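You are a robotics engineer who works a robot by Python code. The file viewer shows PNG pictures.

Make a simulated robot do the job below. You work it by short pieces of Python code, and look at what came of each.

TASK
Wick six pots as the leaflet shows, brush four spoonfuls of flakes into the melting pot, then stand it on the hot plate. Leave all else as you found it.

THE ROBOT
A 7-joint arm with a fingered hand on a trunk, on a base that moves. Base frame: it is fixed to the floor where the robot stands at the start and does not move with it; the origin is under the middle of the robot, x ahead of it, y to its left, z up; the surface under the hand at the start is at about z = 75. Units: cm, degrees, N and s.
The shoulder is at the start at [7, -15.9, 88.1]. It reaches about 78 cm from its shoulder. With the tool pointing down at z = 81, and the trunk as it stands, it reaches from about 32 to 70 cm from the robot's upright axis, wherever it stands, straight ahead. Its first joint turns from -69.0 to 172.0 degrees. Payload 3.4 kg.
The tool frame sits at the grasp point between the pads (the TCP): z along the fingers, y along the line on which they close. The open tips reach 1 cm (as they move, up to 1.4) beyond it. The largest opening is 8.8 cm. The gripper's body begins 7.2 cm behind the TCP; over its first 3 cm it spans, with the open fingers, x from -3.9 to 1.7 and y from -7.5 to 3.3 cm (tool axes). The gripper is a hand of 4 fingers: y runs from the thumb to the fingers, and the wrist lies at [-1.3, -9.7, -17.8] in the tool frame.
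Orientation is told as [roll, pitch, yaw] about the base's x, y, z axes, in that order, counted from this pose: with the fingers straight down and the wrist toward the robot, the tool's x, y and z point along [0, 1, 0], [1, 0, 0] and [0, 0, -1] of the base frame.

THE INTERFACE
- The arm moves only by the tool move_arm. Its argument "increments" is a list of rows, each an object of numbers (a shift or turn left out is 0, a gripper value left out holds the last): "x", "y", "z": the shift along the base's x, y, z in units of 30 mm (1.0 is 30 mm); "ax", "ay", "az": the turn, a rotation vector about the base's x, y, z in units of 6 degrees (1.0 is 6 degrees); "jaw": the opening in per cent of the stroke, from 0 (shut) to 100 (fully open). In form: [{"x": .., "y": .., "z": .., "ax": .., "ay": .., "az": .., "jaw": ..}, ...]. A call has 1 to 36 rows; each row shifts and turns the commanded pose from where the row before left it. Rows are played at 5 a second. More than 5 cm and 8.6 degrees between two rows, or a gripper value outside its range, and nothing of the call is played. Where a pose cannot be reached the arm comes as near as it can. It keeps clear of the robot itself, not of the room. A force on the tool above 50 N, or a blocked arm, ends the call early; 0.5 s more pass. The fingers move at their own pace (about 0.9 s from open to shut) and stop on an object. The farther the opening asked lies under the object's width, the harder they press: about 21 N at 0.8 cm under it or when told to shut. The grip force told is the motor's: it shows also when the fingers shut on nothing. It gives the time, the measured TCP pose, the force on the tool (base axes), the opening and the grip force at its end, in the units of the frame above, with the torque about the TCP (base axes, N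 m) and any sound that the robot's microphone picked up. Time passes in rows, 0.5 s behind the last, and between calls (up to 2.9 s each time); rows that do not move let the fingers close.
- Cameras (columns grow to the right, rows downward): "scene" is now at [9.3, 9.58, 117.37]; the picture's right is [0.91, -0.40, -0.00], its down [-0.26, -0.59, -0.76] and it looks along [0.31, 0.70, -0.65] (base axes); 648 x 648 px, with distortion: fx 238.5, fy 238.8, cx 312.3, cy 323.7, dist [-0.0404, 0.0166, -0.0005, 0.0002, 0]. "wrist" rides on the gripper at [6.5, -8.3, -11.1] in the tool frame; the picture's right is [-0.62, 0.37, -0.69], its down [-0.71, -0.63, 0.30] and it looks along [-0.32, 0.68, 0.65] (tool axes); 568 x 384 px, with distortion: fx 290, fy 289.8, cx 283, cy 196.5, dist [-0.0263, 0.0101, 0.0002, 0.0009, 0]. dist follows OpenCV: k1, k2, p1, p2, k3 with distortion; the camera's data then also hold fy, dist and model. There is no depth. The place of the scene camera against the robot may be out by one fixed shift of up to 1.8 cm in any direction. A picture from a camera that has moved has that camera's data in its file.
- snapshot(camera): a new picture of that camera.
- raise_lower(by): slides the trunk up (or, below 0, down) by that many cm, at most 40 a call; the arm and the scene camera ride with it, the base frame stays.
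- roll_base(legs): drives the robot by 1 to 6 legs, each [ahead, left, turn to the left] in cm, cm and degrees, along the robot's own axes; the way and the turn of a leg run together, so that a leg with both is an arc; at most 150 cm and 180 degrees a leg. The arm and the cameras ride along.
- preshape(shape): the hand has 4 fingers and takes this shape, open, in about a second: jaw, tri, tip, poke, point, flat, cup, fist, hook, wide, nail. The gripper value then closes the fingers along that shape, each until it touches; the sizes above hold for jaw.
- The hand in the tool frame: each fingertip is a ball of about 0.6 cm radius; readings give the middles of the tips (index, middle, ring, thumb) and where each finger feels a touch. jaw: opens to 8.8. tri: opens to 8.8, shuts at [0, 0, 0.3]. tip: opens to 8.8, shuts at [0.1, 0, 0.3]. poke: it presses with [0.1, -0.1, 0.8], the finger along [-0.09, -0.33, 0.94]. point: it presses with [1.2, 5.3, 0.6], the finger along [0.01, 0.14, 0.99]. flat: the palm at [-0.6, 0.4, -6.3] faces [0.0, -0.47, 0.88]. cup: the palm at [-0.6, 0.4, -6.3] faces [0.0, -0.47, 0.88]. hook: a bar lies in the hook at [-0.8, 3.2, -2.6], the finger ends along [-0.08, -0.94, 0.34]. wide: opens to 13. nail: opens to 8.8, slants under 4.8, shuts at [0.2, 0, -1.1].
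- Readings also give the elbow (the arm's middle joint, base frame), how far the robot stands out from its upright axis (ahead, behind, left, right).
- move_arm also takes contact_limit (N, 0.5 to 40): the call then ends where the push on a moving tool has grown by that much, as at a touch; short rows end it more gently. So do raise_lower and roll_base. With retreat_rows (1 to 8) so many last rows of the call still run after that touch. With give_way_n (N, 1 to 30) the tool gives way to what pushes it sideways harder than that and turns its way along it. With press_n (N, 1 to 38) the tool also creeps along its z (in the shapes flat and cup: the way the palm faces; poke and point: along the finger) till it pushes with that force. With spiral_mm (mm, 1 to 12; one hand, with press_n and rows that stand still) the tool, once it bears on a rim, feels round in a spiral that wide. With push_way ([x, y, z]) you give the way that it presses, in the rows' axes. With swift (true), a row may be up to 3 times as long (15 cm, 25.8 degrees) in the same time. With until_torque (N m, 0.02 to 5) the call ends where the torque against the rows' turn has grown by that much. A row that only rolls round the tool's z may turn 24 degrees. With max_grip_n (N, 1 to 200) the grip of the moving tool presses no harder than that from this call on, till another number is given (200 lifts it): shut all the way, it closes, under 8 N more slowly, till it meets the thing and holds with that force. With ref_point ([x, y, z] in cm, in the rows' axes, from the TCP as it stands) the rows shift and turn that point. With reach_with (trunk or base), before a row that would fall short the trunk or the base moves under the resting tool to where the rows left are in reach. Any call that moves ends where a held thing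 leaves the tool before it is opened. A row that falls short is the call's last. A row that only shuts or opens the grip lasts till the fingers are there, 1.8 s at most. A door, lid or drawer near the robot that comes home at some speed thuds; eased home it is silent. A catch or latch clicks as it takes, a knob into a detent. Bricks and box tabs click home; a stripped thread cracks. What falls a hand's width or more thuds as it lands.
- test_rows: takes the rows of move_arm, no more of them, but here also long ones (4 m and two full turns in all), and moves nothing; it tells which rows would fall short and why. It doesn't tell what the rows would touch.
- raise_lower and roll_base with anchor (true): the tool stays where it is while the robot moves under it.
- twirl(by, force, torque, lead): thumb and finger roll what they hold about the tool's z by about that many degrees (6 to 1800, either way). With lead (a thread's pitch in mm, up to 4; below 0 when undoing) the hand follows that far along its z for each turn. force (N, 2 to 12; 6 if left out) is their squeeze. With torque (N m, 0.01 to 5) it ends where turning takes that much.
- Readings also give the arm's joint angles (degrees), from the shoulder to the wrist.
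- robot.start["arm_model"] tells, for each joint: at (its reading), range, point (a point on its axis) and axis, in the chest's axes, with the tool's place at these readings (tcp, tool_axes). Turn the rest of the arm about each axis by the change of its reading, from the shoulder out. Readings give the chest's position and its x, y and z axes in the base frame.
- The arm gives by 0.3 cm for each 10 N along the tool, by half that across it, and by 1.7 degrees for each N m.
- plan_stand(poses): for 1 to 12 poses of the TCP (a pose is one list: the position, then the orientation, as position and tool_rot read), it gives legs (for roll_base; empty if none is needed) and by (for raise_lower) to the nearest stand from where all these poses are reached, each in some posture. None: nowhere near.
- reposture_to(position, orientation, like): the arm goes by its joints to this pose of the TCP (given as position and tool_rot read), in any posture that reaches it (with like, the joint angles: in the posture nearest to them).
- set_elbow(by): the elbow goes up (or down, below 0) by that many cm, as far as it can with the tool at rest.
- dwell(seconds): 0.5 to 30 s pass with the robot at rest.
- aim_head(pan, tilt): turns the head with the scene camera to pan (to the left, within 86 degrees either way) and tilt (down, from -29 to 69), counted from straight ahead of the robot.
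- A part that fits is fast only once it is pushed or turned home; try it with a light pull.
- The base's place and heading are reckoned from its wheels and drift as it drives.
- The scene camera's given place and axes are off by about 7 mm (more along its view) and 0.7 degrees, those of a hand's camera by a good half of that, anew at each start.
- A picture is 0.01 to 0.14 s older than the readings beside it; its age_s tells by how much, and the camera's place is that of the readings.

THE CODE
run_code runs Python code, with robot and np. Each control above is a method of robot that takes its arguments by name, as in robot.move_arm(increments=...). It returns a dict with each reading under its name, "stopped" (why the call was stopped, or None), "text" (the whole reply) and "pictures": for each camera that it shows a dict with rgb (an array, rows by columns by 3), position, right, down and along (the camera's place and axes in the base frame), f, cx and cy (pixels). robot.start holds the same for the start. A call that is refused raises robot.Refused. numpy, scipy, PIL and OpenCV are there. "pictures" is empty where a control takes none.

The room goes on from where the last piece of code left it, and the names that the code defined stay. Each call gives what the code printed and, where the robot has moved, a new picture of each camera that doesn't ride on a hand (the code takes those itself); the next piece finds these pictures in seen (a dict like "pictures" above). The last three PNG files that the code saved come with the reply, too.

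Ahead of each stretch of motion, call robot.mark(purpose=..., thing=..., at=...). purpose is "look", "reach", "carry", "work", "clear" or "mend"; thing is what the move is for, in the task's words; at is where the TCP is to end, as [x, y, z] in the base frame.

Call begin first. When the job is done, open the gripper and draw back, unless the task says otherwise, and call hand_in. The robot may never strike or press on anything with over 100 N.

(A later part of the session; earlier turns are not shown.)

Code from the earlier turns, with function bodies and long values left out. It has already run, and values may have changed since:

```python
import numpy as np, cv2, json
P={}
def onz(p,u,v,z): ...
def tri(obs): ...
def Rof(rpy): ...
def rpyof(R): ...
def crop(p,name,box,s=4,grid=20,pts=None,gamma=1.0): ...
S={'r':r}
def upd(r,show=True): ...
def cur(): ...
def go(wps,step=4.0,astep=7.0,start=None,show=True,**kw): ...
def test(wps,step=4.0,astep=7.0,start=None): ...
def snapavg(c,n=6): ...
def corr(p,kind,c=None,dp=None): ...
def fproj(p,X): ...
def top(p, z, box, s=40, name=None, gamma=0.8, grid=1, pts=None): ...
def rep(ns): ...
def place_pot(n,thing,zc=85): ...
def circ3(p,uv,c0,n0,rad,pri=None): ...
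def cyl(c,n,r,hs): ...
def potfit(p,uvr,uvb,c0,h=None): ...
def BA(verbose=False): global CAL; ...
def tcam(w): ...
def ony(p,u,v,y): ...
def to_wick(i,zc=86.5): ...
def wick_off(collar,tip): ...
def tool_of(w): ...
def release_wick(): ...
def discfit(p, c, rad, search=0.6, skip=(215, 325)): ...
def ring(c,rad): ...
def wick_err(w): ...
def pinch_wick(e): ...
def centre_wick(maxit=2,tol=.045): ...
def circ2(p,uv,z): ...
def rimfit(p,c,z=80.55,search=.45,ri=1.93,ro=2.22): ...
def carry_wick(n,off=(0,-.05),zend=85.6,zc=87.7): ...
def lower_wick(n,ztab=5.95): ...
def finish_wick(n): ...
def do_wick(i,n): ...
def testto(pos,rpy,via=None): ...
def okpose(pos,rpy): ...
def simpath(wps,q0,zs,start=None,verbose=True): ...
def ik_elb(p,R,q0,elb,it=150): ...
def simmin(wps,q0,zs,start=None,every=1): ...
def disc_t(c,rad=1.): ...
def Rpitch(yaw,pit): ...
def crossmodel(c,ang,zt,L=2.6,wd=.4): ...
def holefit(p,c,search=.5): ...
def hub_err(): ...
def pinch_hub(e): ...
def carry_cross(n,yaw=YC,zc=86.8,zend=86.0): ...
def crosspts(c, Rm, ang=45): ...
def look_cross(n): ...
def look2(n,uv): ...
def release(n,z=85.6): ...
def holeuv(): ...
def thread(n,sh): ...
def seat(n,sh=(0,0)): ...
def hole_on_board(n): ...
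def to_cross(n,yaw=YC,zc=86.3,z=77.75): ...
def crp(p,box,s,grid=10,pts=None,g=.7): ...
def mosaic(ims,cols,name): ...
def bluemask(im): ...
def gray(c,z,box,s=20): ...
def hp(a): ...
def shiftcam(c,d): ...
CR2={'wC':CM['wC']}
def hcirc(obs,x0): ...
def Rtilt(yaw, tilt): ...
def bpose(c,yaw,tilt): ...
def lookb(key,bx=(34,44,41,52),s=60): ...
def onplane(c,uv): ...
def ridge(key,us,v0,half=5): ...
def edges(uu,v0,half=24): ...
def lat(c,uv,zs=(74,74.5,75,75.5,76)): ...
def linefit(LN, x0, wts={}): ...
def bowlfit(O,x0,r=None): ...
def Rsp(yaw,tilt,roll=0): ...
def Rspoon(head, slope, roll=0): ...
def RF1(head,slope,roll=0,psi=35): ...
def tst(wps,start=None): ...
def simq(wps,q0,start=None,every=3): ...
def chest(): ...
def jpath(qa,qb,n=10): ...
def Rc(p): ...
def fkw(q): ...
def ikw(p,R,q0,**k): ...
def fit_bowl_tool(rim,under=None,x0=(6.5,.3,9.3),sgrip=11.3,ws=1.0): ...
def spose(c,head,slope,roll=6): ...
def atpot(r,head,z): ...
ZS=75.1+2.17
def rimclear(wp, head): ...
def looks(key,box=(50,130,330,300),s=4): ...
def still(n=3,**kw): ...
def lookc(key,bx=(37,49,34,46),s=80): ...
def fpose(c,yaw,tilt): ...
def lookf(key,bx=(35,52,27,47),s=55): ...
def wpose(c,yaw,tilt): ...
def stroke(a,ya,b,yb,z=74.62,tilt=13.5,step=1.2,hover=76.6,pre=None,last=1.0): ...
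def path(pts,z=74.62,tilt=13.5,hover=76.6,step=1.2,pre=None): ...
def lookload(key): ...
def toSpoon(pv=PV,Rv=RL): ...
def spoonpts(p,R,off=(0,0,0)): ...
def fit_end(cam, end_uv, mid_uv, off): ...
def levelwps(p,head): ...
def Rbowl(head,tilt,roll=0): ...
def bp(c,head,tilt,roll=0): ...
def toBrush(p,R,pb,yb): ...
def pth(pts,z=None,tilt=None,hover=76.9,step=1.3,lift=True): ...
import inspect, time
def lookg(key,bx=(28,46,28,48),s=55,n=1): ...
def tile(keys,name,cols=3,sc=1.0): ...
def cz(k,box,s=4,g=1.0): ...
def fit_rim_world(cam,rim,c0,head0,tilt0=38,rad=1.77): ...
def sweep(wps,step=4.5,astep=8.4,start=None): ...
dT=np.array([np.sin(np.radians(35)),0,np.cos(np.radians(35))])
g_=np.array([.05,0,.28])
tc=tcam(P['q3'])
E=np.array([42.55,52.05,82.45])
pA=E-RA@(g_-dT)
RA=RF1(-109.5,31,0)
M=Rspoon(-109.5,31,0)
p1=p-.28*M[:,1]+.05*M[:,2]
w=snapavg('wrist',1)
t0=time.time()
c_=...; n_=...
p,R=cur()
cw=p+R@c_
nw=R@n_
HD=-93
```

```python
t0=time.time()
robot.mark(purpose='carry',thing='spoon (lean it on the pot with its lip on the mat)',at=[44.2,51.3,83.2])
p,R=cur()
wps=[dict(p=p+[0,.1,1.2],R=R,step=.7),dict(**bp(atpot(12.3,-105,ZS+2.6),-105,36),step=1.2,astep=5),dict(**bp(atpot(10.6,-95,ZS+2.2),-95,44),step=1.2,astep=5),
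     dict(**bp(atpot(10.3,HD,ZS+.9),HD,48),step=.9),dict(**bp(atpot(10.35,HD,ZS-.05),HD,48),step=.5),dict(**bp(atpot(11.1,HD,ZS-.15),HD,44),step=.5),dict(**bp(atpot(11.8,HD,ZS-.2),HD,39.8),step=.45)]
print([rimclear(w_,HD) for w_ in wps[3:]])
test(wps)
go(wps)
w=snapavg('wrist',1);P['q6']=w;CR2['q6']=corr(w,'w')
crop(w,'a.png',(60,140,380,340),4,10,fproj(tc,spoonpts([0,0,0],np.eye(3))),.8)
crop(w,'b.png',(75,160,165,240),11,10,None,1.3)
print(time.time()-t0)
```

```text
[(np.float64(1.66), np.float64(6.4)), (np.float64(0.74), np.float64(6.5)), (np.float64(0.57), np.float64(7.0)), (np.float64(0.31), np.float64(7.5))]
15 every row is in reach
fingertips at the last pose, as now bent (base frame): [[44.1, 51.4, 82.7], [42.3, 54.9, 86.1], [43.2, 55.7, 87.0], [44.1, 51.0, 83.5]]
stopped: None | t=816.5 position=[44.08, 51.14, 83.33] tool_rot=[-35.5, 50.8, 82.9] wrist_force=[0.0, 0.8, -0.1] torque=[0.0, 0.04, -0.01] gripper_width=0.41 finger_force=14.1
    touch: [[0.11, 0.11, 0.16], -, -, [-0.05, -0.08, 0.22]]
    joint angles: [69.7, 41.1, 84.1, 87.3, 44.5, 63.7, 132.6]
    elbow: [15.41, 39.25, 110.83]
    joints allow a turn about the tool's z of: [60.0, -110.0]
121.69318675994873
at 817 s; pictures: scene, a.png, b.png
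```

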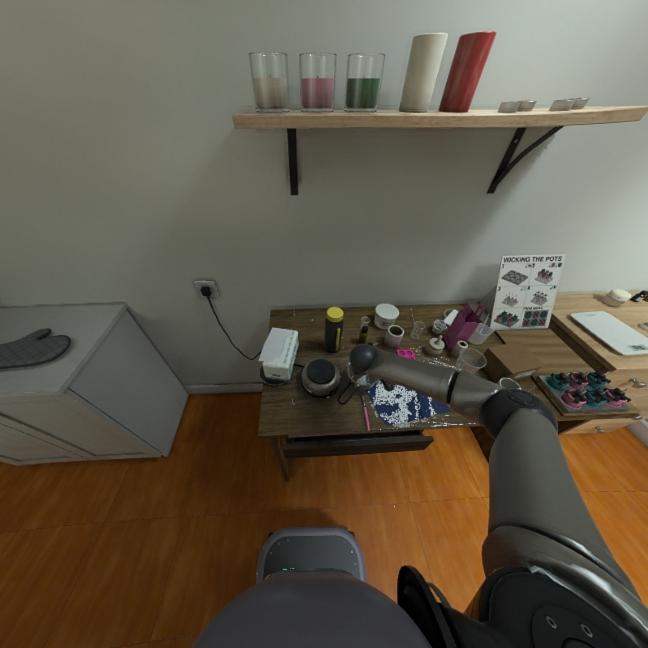

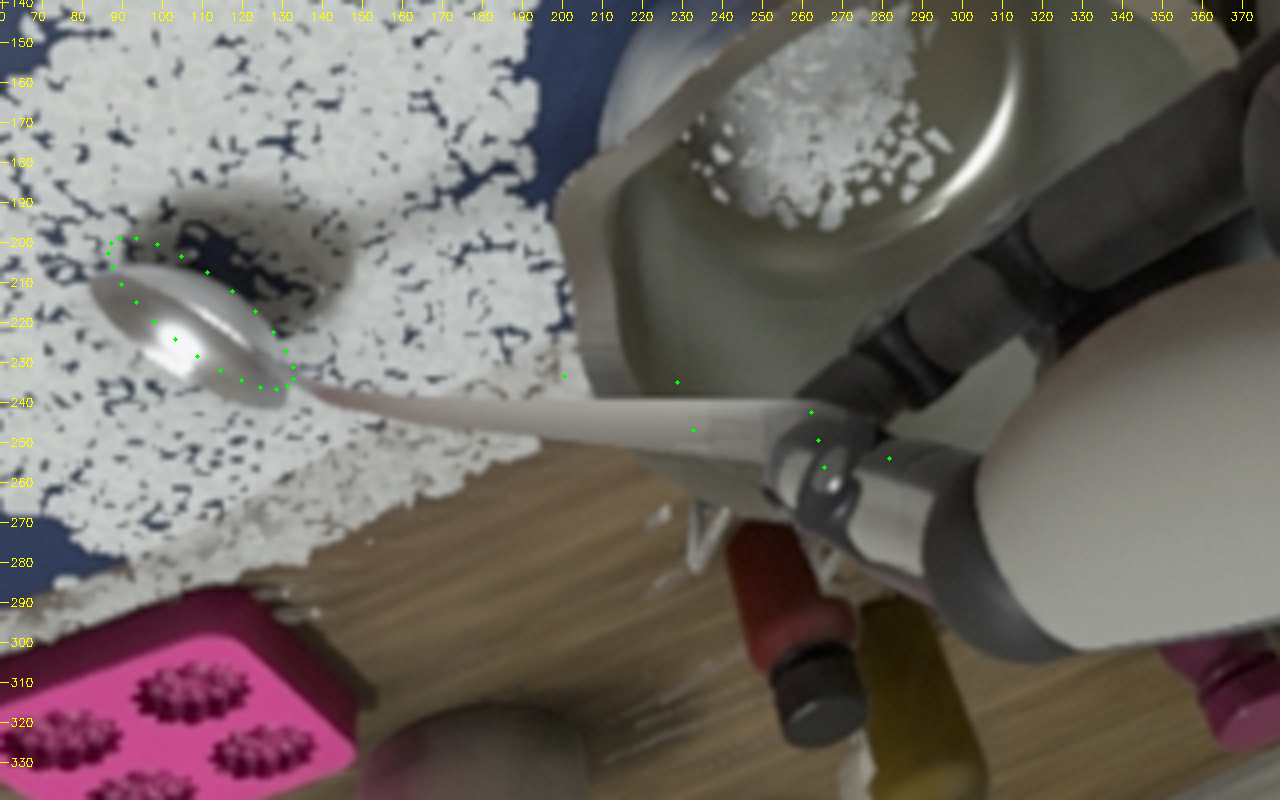

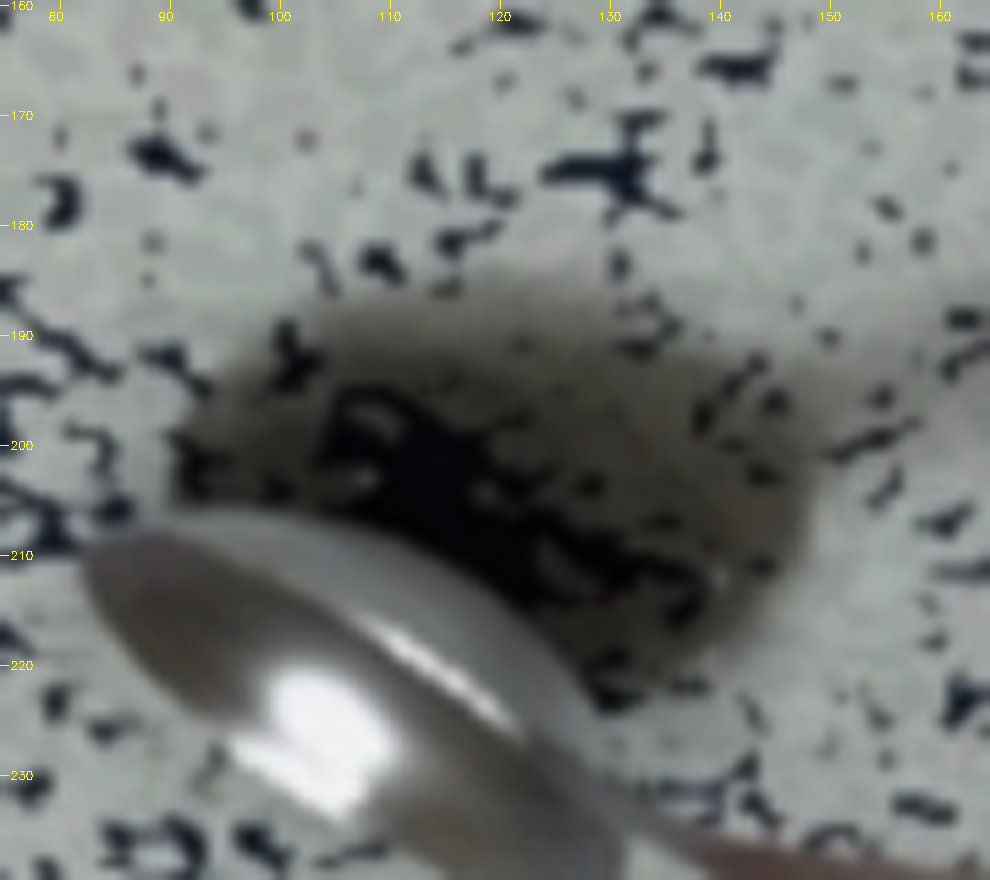

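```python
t0=time.time()
c_,n_=fit_bowl_tool([(82,210),(85,208),(91,208.5),(100,212.5),(110,219),(121,227),(128,233),(131,238),(128,241.5),(120,240),(106,234),(96,227.5),(88,220),(83.5,214)])
p,R=cur();cw=p+R@c_;nw=R@n_;print('bowl',cw,'normal head',np.degrees(np.arctan2(nw[1],nw[0])),'tilt',np.degrees(np.arccos(nw[2])),'sphere',cw+1.25*nw)
robot.mark(purpose='clear',thing='spoon',at=list(p))
M=Rspoon(-93,33,0)
p1=p-.2*M[:,2]
go([dict(p=p1,R=R,jaw=0),dict(p=p1,R=R,jaw=6),dict(p=p1,R=R,jaw=12),dict(p=p1,R=R,jaw=20)])
w=snapavg('wrist',1);P['q7']=w;CR2['q7']=corr(w,'w')
crop(w,'a.png',(60,140,380,340),4,10,fproj(tc,spoonpts([0,0,0],np.eye(3))[24:]),.8)
crop(w,'b.png',(70,170,160,250),11,10,None,1.3)
print(time.time()-t0)
```

```text
centre [ 5.95 -0.76  9.91] normal [-0.11 -0.99  0.08] rms 0.3437842258929133 dist 11.331054344388084
bowl [43.82 41.69 76.64] normal head -85.19551730469651 tilt 39.72009859380897 sphere [43.89 40.89 77.6 ]
stopped: None | t=818.6 position=[44.13, 51.5, 83.05] tool_rot=[-35.6, 50.6, 82.8] wrist_force=[-0.8, 0.4, 1.1] torque=[0.01, 0.02, 0.02] gripper_width=1.77 finger_force=0.0
    mean force: [-0.27, 0.04, -0.35]
    joint angles: [69.6, 40.8, 84.2, 87.0, 44.4, 63.5, 132.6]
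    elbow: [15.42, 39.87, 110.55]
    joints allow a turn about the tool's z of: [60.0, -110.0]
88.75624012947083
at 819 s; pictures: scene, a.png, b.png
```

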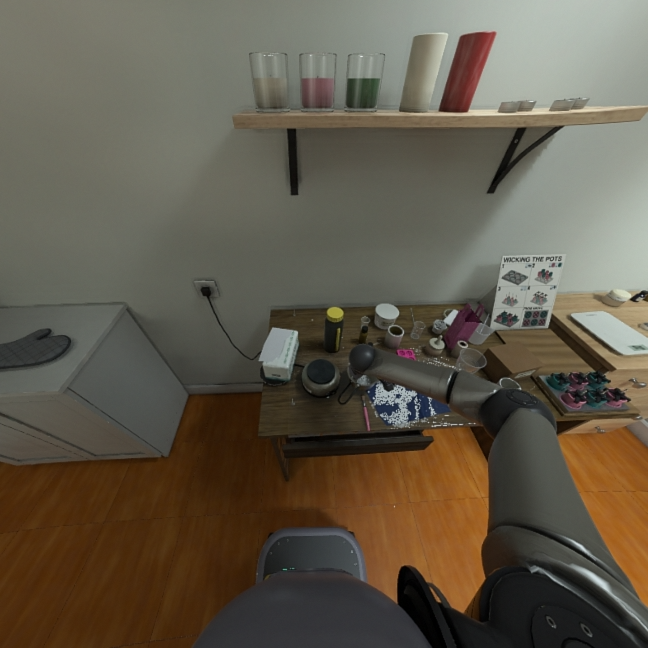

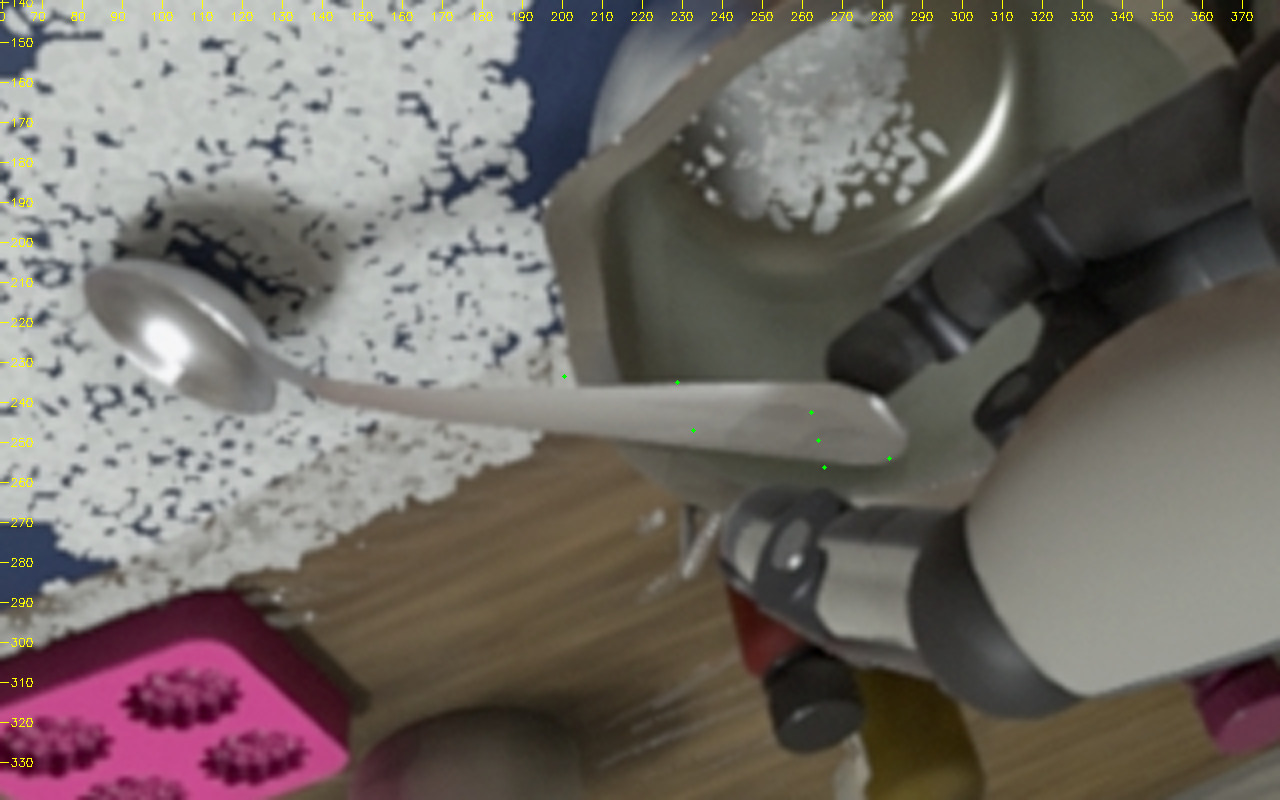

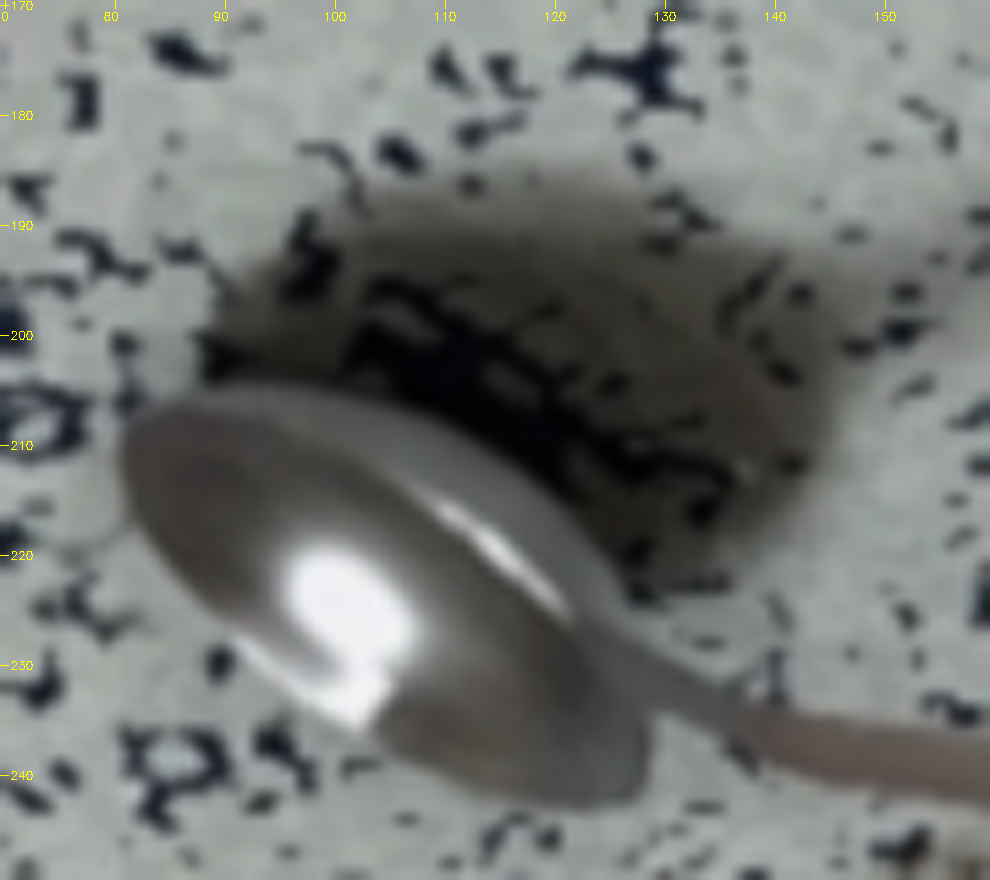

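```python
r_q7=[(80.7,210),(83,207),(89,206.3),(98,209.5),(108,215),(118,223.5),(124,229),(128.5,237),(127,241.5),(121,243),(110,240),(99,234),(90,226.5),(83,217.5)]
fit_rim_world(CR2['q7'],r_q7,(43.8,41.7,76.3),-93)
p,R=cur();LEAN=dict(p=p,R=R,pic='q7')
crop(P['w3'],'a.png',(70,150,160,230),11,10,None,1.3)
crop(P['p9'],'b.png',(70,155,160,235),11,10,None,1.3);
top(CR2['q7'],75.2,(32,53,30,52),48,'c.png',.9);
```

```text
c [43.95 41.71 75.88] head,tilt [-94.4  36.2] lip [43.85 40.29 74.83] rms 0.26
at 819 s; pictures: a.png, b.png, c.png
```

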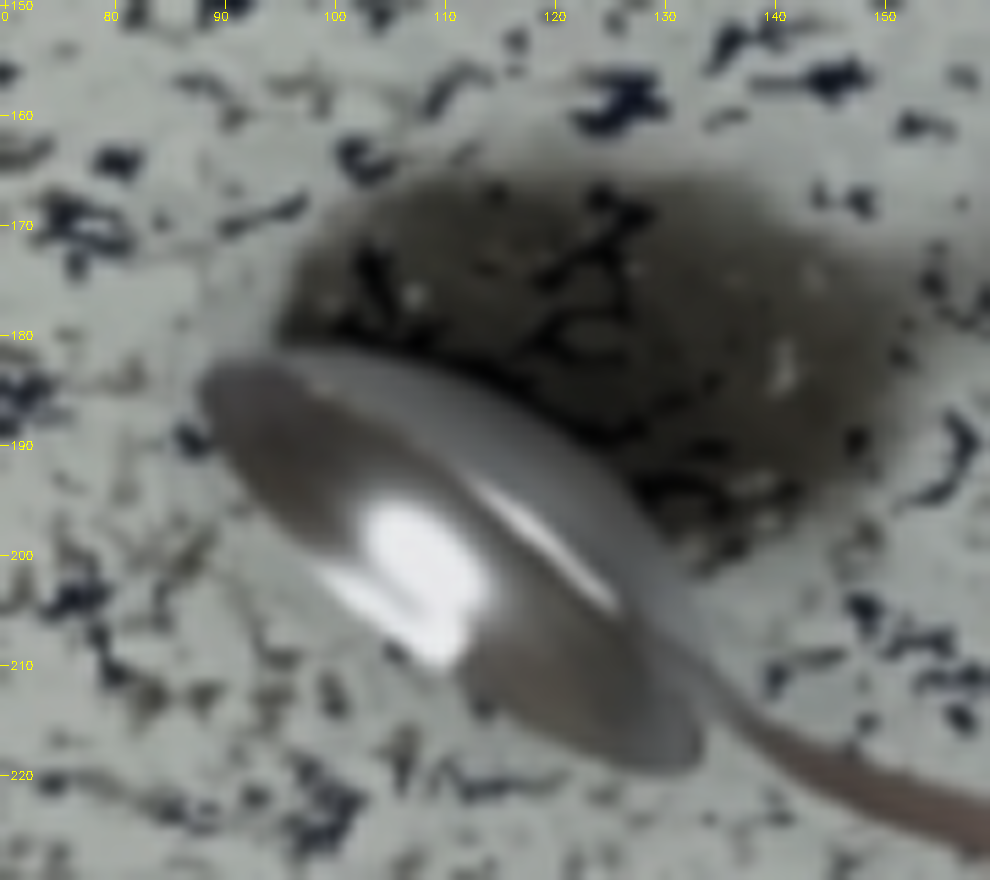

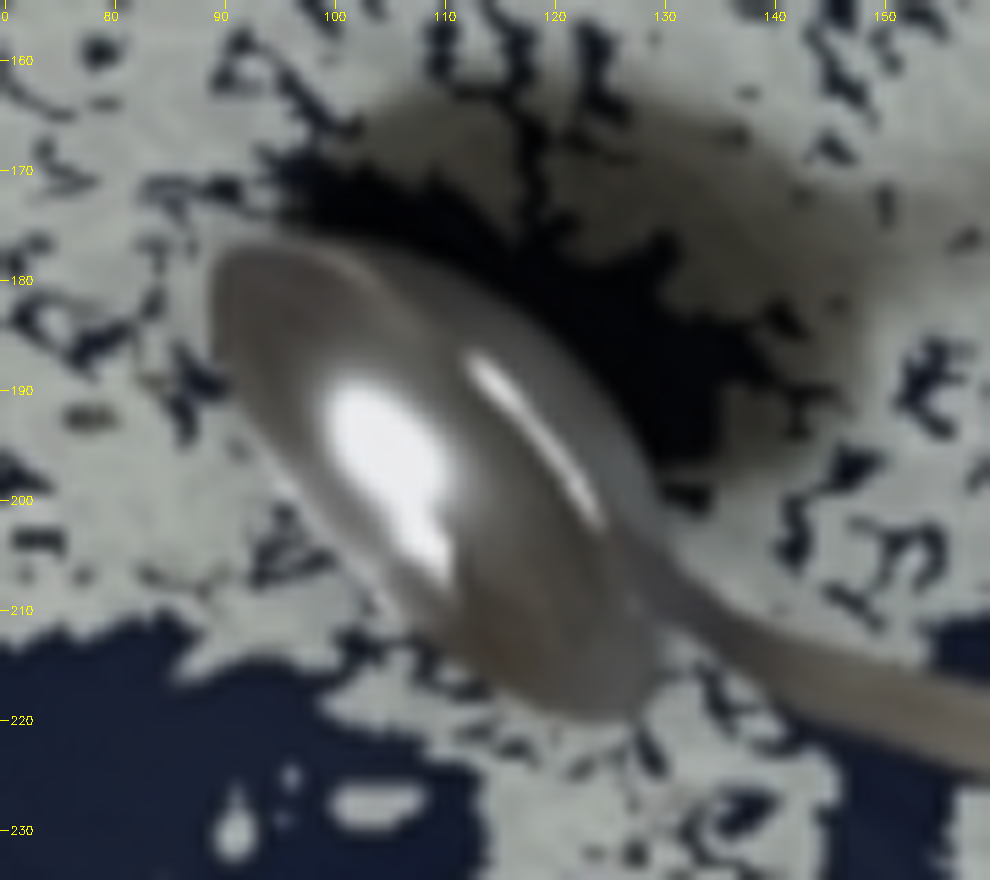

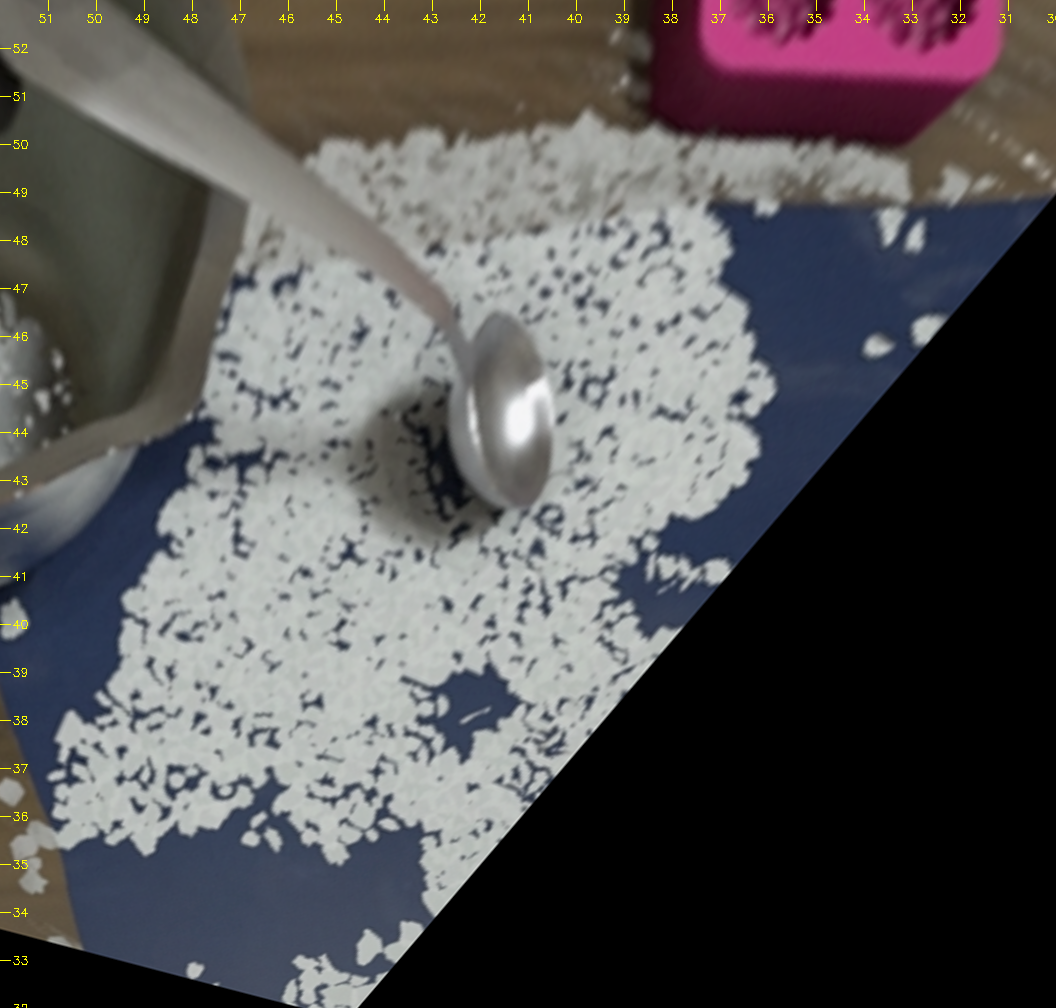

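```python
t0=time.time()
LIP=np.array([43.85,40.4,75.2])
robot.mark(purpose='reach',thing='brush',at=[32.3,53.7,74.5])
p,R=cur()
wps,ang=toBrush(p,R,(32.3,53.7),-90);print(ang)
wps[-1]['p']=[32.3,53.7,80.5]
test(wps,4.5,8.4)
X=sweep(wps);print(np.round(X[:,:,2].min(1),1))
go(wps,4.5,8.4,show=False)
upd(robot.preshape(shape='nail'),False)
Rb=Rof([0,0,-90])
go([dict(p=[32.3,53.7,80.3],R=Rb,jaw=22),dict(p=[32.3,53.7,77.0],R=Rb,jaw=22,step=1.2)])
def lookb(key):
    P[key]=snapavg('wrist',1);CR2[key]=corr(P[key],'w')
    p,R=cur();tips=[p+R@np.array(t) for t in S['r']['fingertips']];print(np.round(tips[0],2),np.round(tips[3],2))
    crop(P[key],'a.png',(0,0,568,384),2.2,50,None,.8)
    top(CR2[key],75.45,(26,42,44,60),62,'b.png',.7,pts=[t[:2] for t in (tips[0],tips[3],p)])
lookb('q8');print(time.time()-t0)
```

```text
171.24434287161029
27 every row is in reach
fingertips at the last pose, as now bent (base frame): [[32.3, 52.2, 80.1], [31.6, 54.0, 84.4], [30.2, 54.3, 85.1], [32.3, 55.2, 80.2]]
[81.7 82.1 82.8 83.6 85.8 88.  87.9 87.8 87.6 87.5 87.3 87.2 87.1 87.  86.8 86.7 86.3 85.9 85.5 85.1 84.6 84.2 83.8 83.4 82.2 81.1 80. ]
stopped: None | t=827.5 position=[32.31, 53.49, 77.01] tool_rot=[-0.2, 0.0, -89.8] wrist_force=[0.3, 0.1, -0.8] torque=[0.04, 0.0, 0.01] gripper_width=2.73 finger_force=0.0
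    joint angles: [79.9, 30.0, 57.2, 89.9, 64.4, 87.1, -19.8]
    elbow: [18.52, 43.75, 112.88]
    joints allow a turn about the tool's z of: [210.0, -300.0]
[32.57 51.89 78.06] [32.35 55.5  78.17]
148.9464292526245
at 828 s; pictures: scene, a.png, b.png
```

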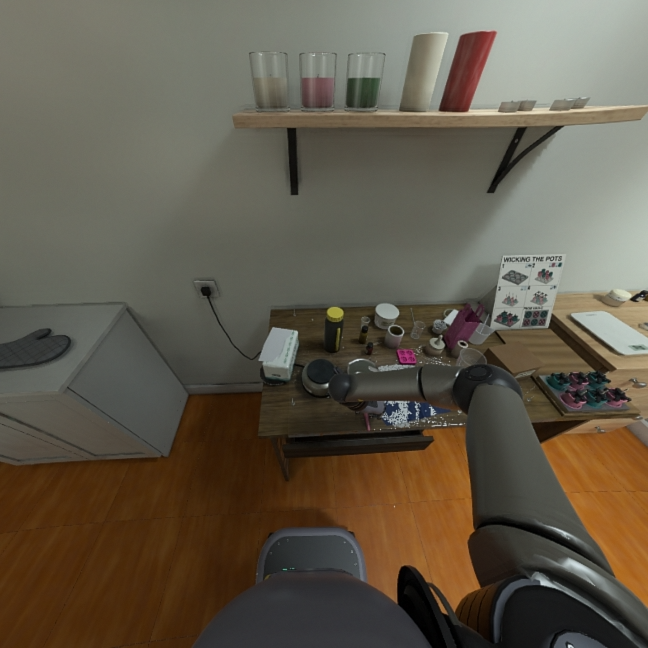

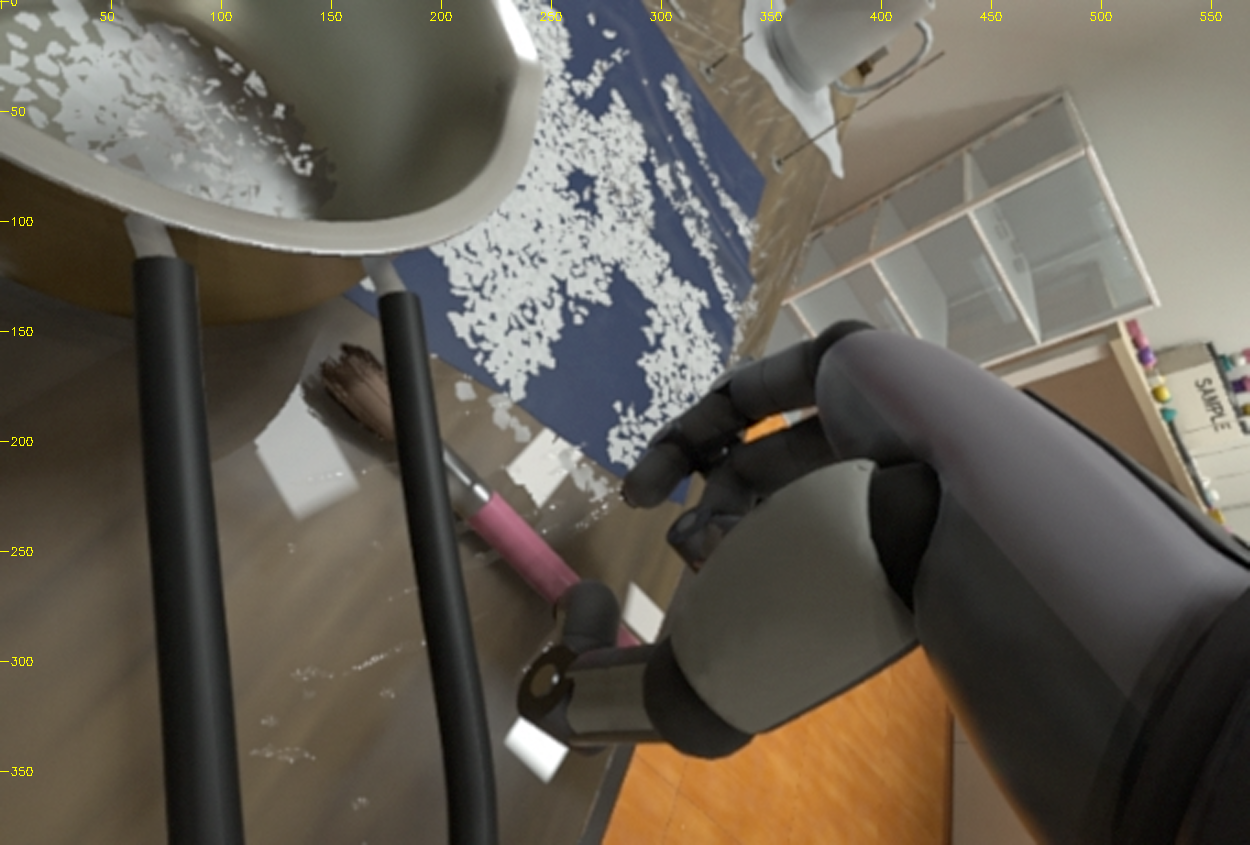

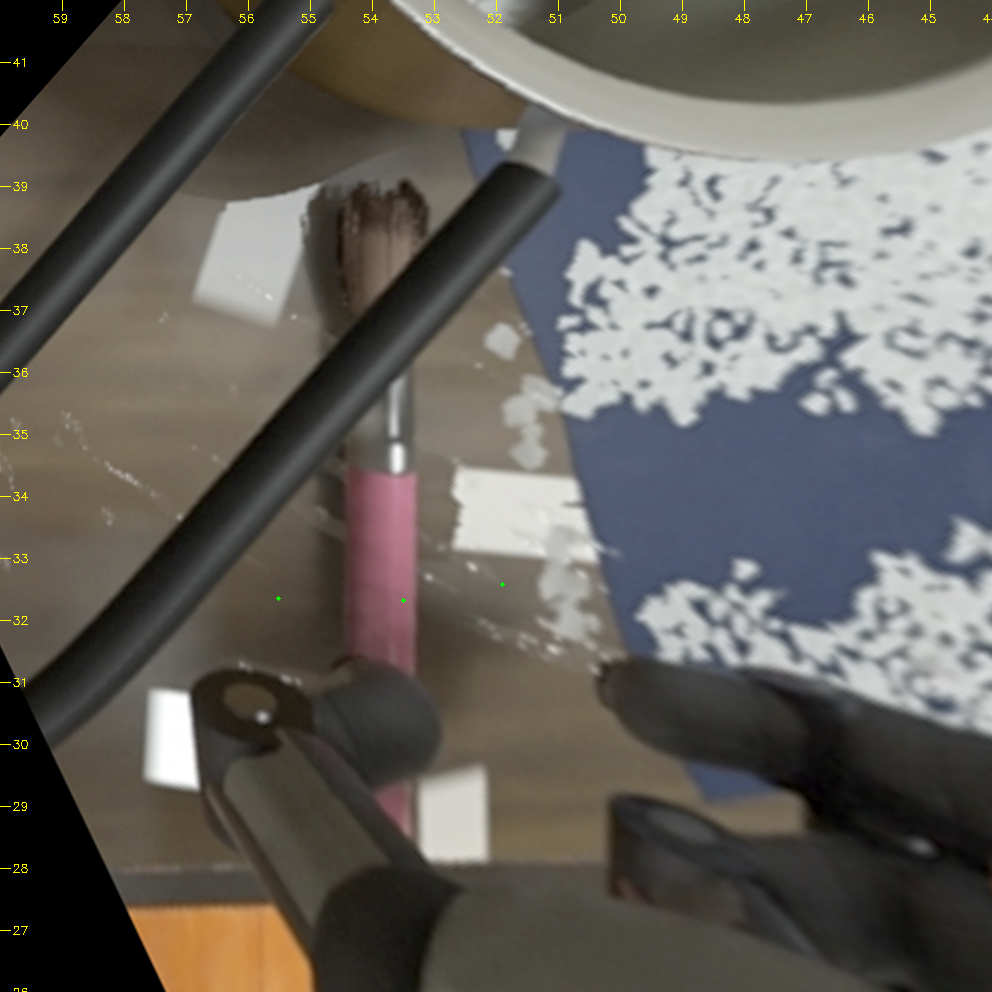

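```python
t0=time.time()
p,R=cur()
gx,gy=32.1,53.72
go([dict(p=[gx,gy,75.4],R=Rb,jaw=20,step=1.0),dict(p=[gx,gy,74.65],R=Rb,jaw=20,step=.4)],show=False)
print(S['r']['position'],S['r']['wrist_force'])
r=upd(robot.move_arm(increments=[dict(x=0),dict(x=0),dict(x=0),dict(jaw=0)],press_n=4,max_grip_n=6),False)
print(r['position'],r.get('touch'),r['gripper_width'])
CW=np.array([5.35,-.35,-1.07]);TL=19
robot.mark(purpose='carry',thing='brush',at=[33,42.5,77.5])
p,R=cur()
wps=[dict(p=p+[0,0,1.5],R=R,step=.75),dict(p=[31.5,51.5,78],R=Rtilt(-102,3),step=2,astep=8),dict(**wpose([34.2,37.6,77.0],-167,15),step=2,astep=8.4)]
test(wps);go(wps)
lookg('q9',(27,48,30,50),50);print(time.time()-t0)
```

```text
[31.98, 53.94, 74.63] [0.1, -0.6, -0.7]
[31.87, 53.78, 74.55] [[0.46, 0.49, -0.54], None, None, [0.12, -0.74, -0.75]] 0.82
12 every row is in reach
fingertips at the last pose, as now bent (base frame): [[32.0, 42.2, 78.1], [33.0, 42.7, 81.1], [33.0, 43.9, 82.1], [33.9, 42.7, 78.2]]
stopped: None | t=836.8 position=[32.61, 43.09, 76.97] tool_rot=[-14.9, -0.2, -167.1] wrist_force=[-0.9, 0.8, 0.2] torque=[-0.03, 0.02, 0.0] gripper_width=0.42 finger_force=6.2
    touch: [[0.29, 0.24, -1.05], -, -, [0.27, -0.59, -1.15]]
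    joint angles: [68.9, 31.3, 73.3, 36.1, 107.8, 98.4, -16.0]
    elbow: [17.18, 43.32, 109.14]
    joints allow a turn about the tool's z of: [10.0, -270.0]
CW [34.27 37.59 76.75] [[0.29, 0.24, -1.05], None, None, [0.27, -0.59, -1.15]]
125.02689862251282
at 837 s; pictures: scene, a.png, b.png
```

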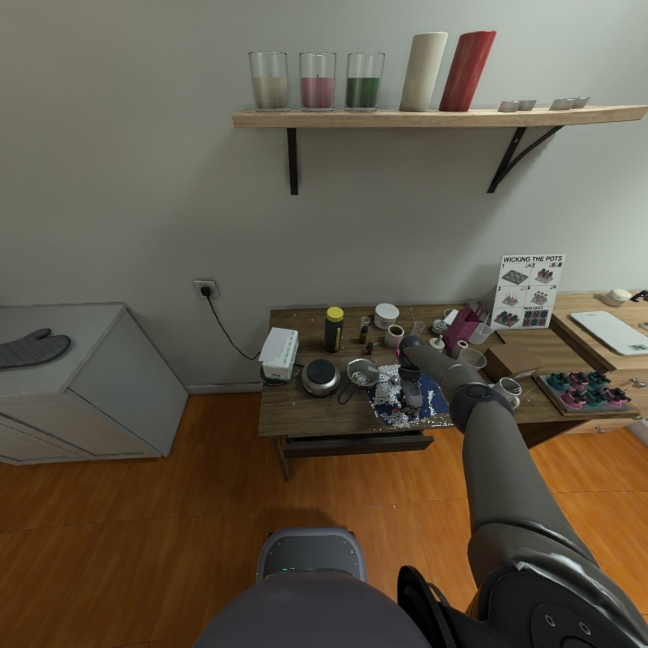

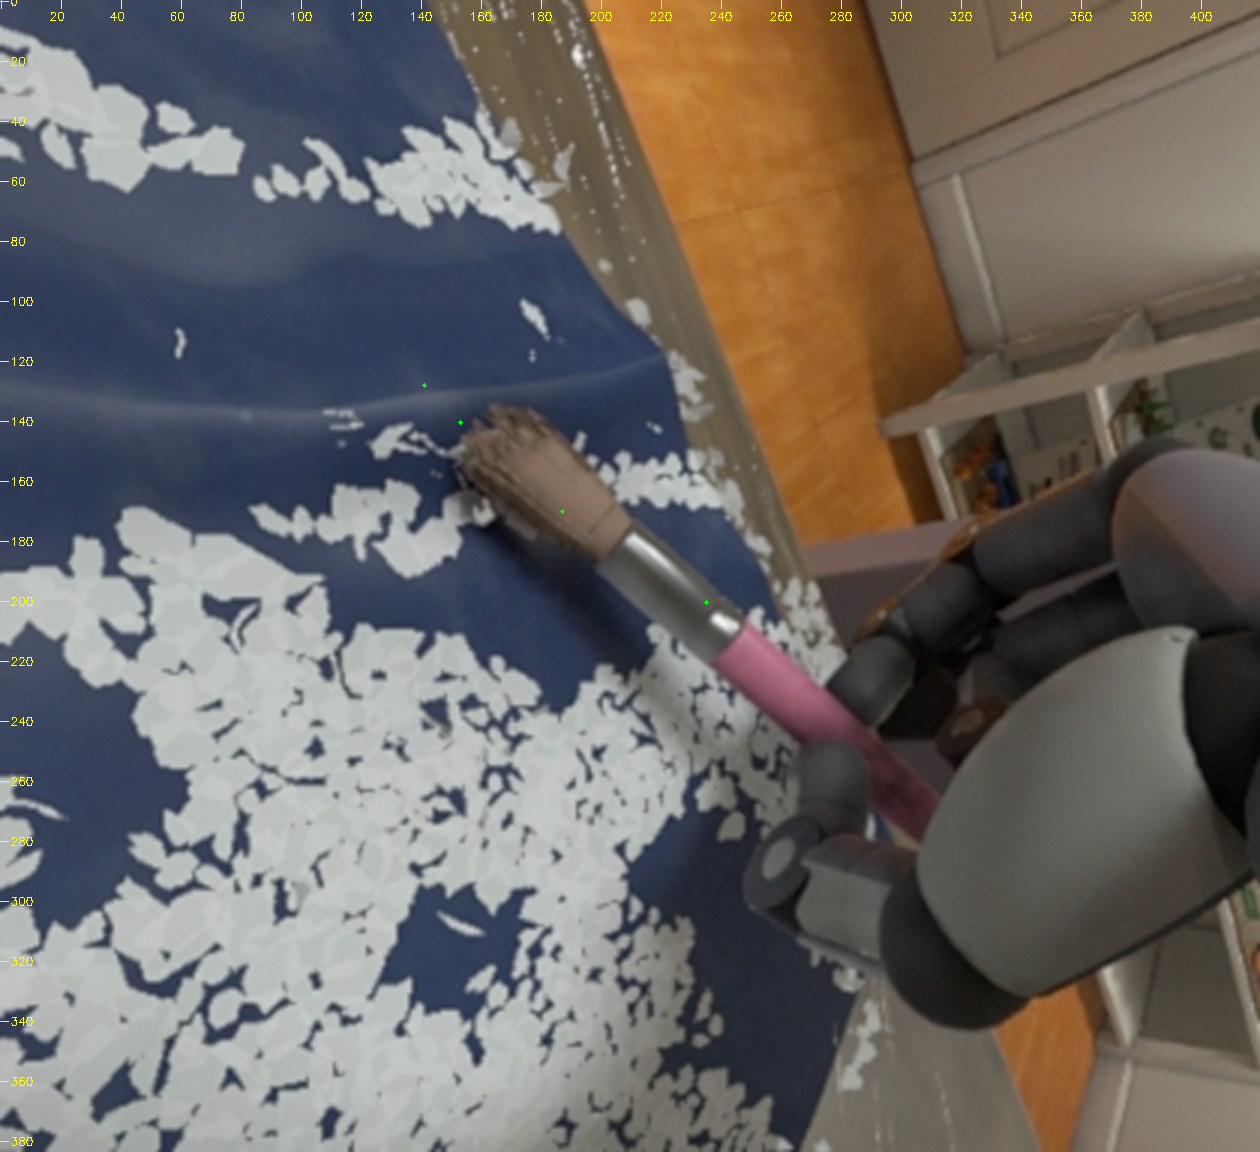

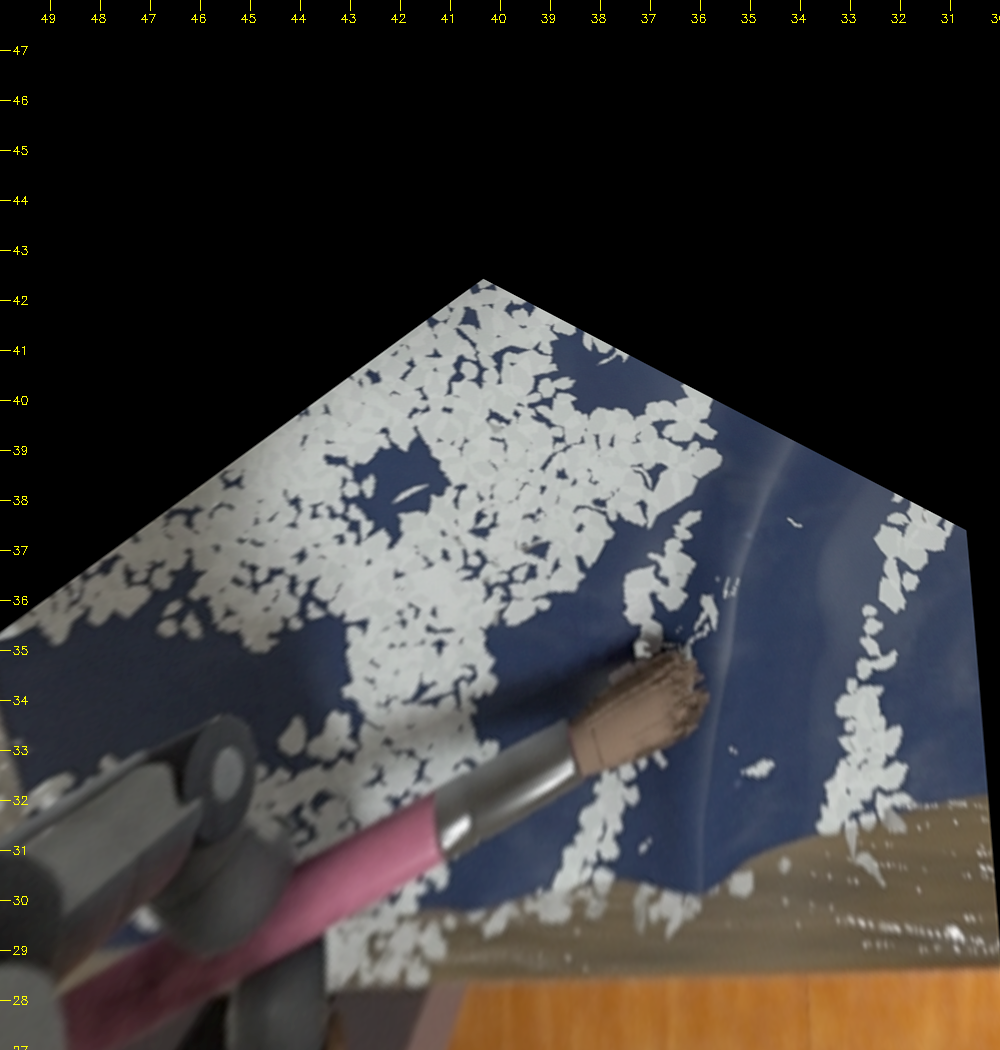

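```python
t0=time.time()
tc=tcam(P['q9'])
for uv in [(160,143),(180,160),(205,180),(243,214)]: print(uv,onz(tc,uv[0],uv[1],-1.08))
CB=np.array(onz(tc,205,180,-1.08));qt=np.array(onz(tc,160,143,-1.08));CT=qt+(CB-qt)/np.linalg.norm(CB-qt)*.55
CW=CB+(CT-CB)*.46;CW[2]=-1.07;CW[1]=-.5;print(CW)
robot.mark(purpose='work',thing='brush stray flakes back onto the mat',at=[33,49,75.6])
YW=-173
wps=[dict(**wpose([29.5,42.5,77.2],YW,12),step=3),dict(**wpose([27.1,44.0,76.5],YW,10),step=2),dict(**wpose([27.1,44.0,75.6],YW,10),step=.6),dict(**wpose([28.2,44.0,75.4],YW,12),step=.55),dict(**wpose([29.3,44.0,74.8],YW,17),step=.6),dict(**wpose([33.5,44.2,74.65],-169,TL),step=1.1),
     dict(**wpose([33.2,44.2,76.6],-169,15),step=1.0),dict(**wpose([28,41.7,77.0],YW,11),step=3),dict(**wpose([27.1,41.5,76.4],YW,10),step=2)]
test(wps);go(wps)
lookg('q10',(24,42,34,52),55);print(time.time()-t0)
```

```text
(160, 143) [ 7.09 -1.   -1.08]
(180, 160) [ 6.13 -0.88 -1.08]
(205, 180) [ 4.87 -0.66 -1.08]
(243, 214) [ 2.62 -0.45 -1.08]
[ 5.64 -0.5  -1.07]
21 every row is in reach
fingertips at the last pose, as now bent (base frame): [[25.3, 46.4, 77.5], [26.1, 46.9, 81.4], [26.2, 48.1, 82.3], [26.9, 46.8, 77.6]]
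stopped: None | t=842.0 position=[26.11, 46.95, 76.66] tool_rot=[-10.0, 0.2, -172.8] wrist_force=[0.2, 0.2, 0.0] torque=[0.03, -0.03, -0.02] gripper_width=0.43 finger_force=6.1
    touch: [[0.36, 0.33, -0.99], -, -, [0.17, -0.58, -1.06]]
    joint angles: [71.1, 47.2, 71.7, 74.0, 106.0, 88.3, 12.2]
    elbow: [13.44, 37.35, 110.95]
    joints allow a turn about the tool's z of: [150.0, -360.0]
CW [27.26 41.15 76.69] [[0.36, 0.33, -0.99], None, None, [0.17, -0.58, -1.06]]
152.2187306880951
at 842 s; pictures: scene, a.png, b.png
```

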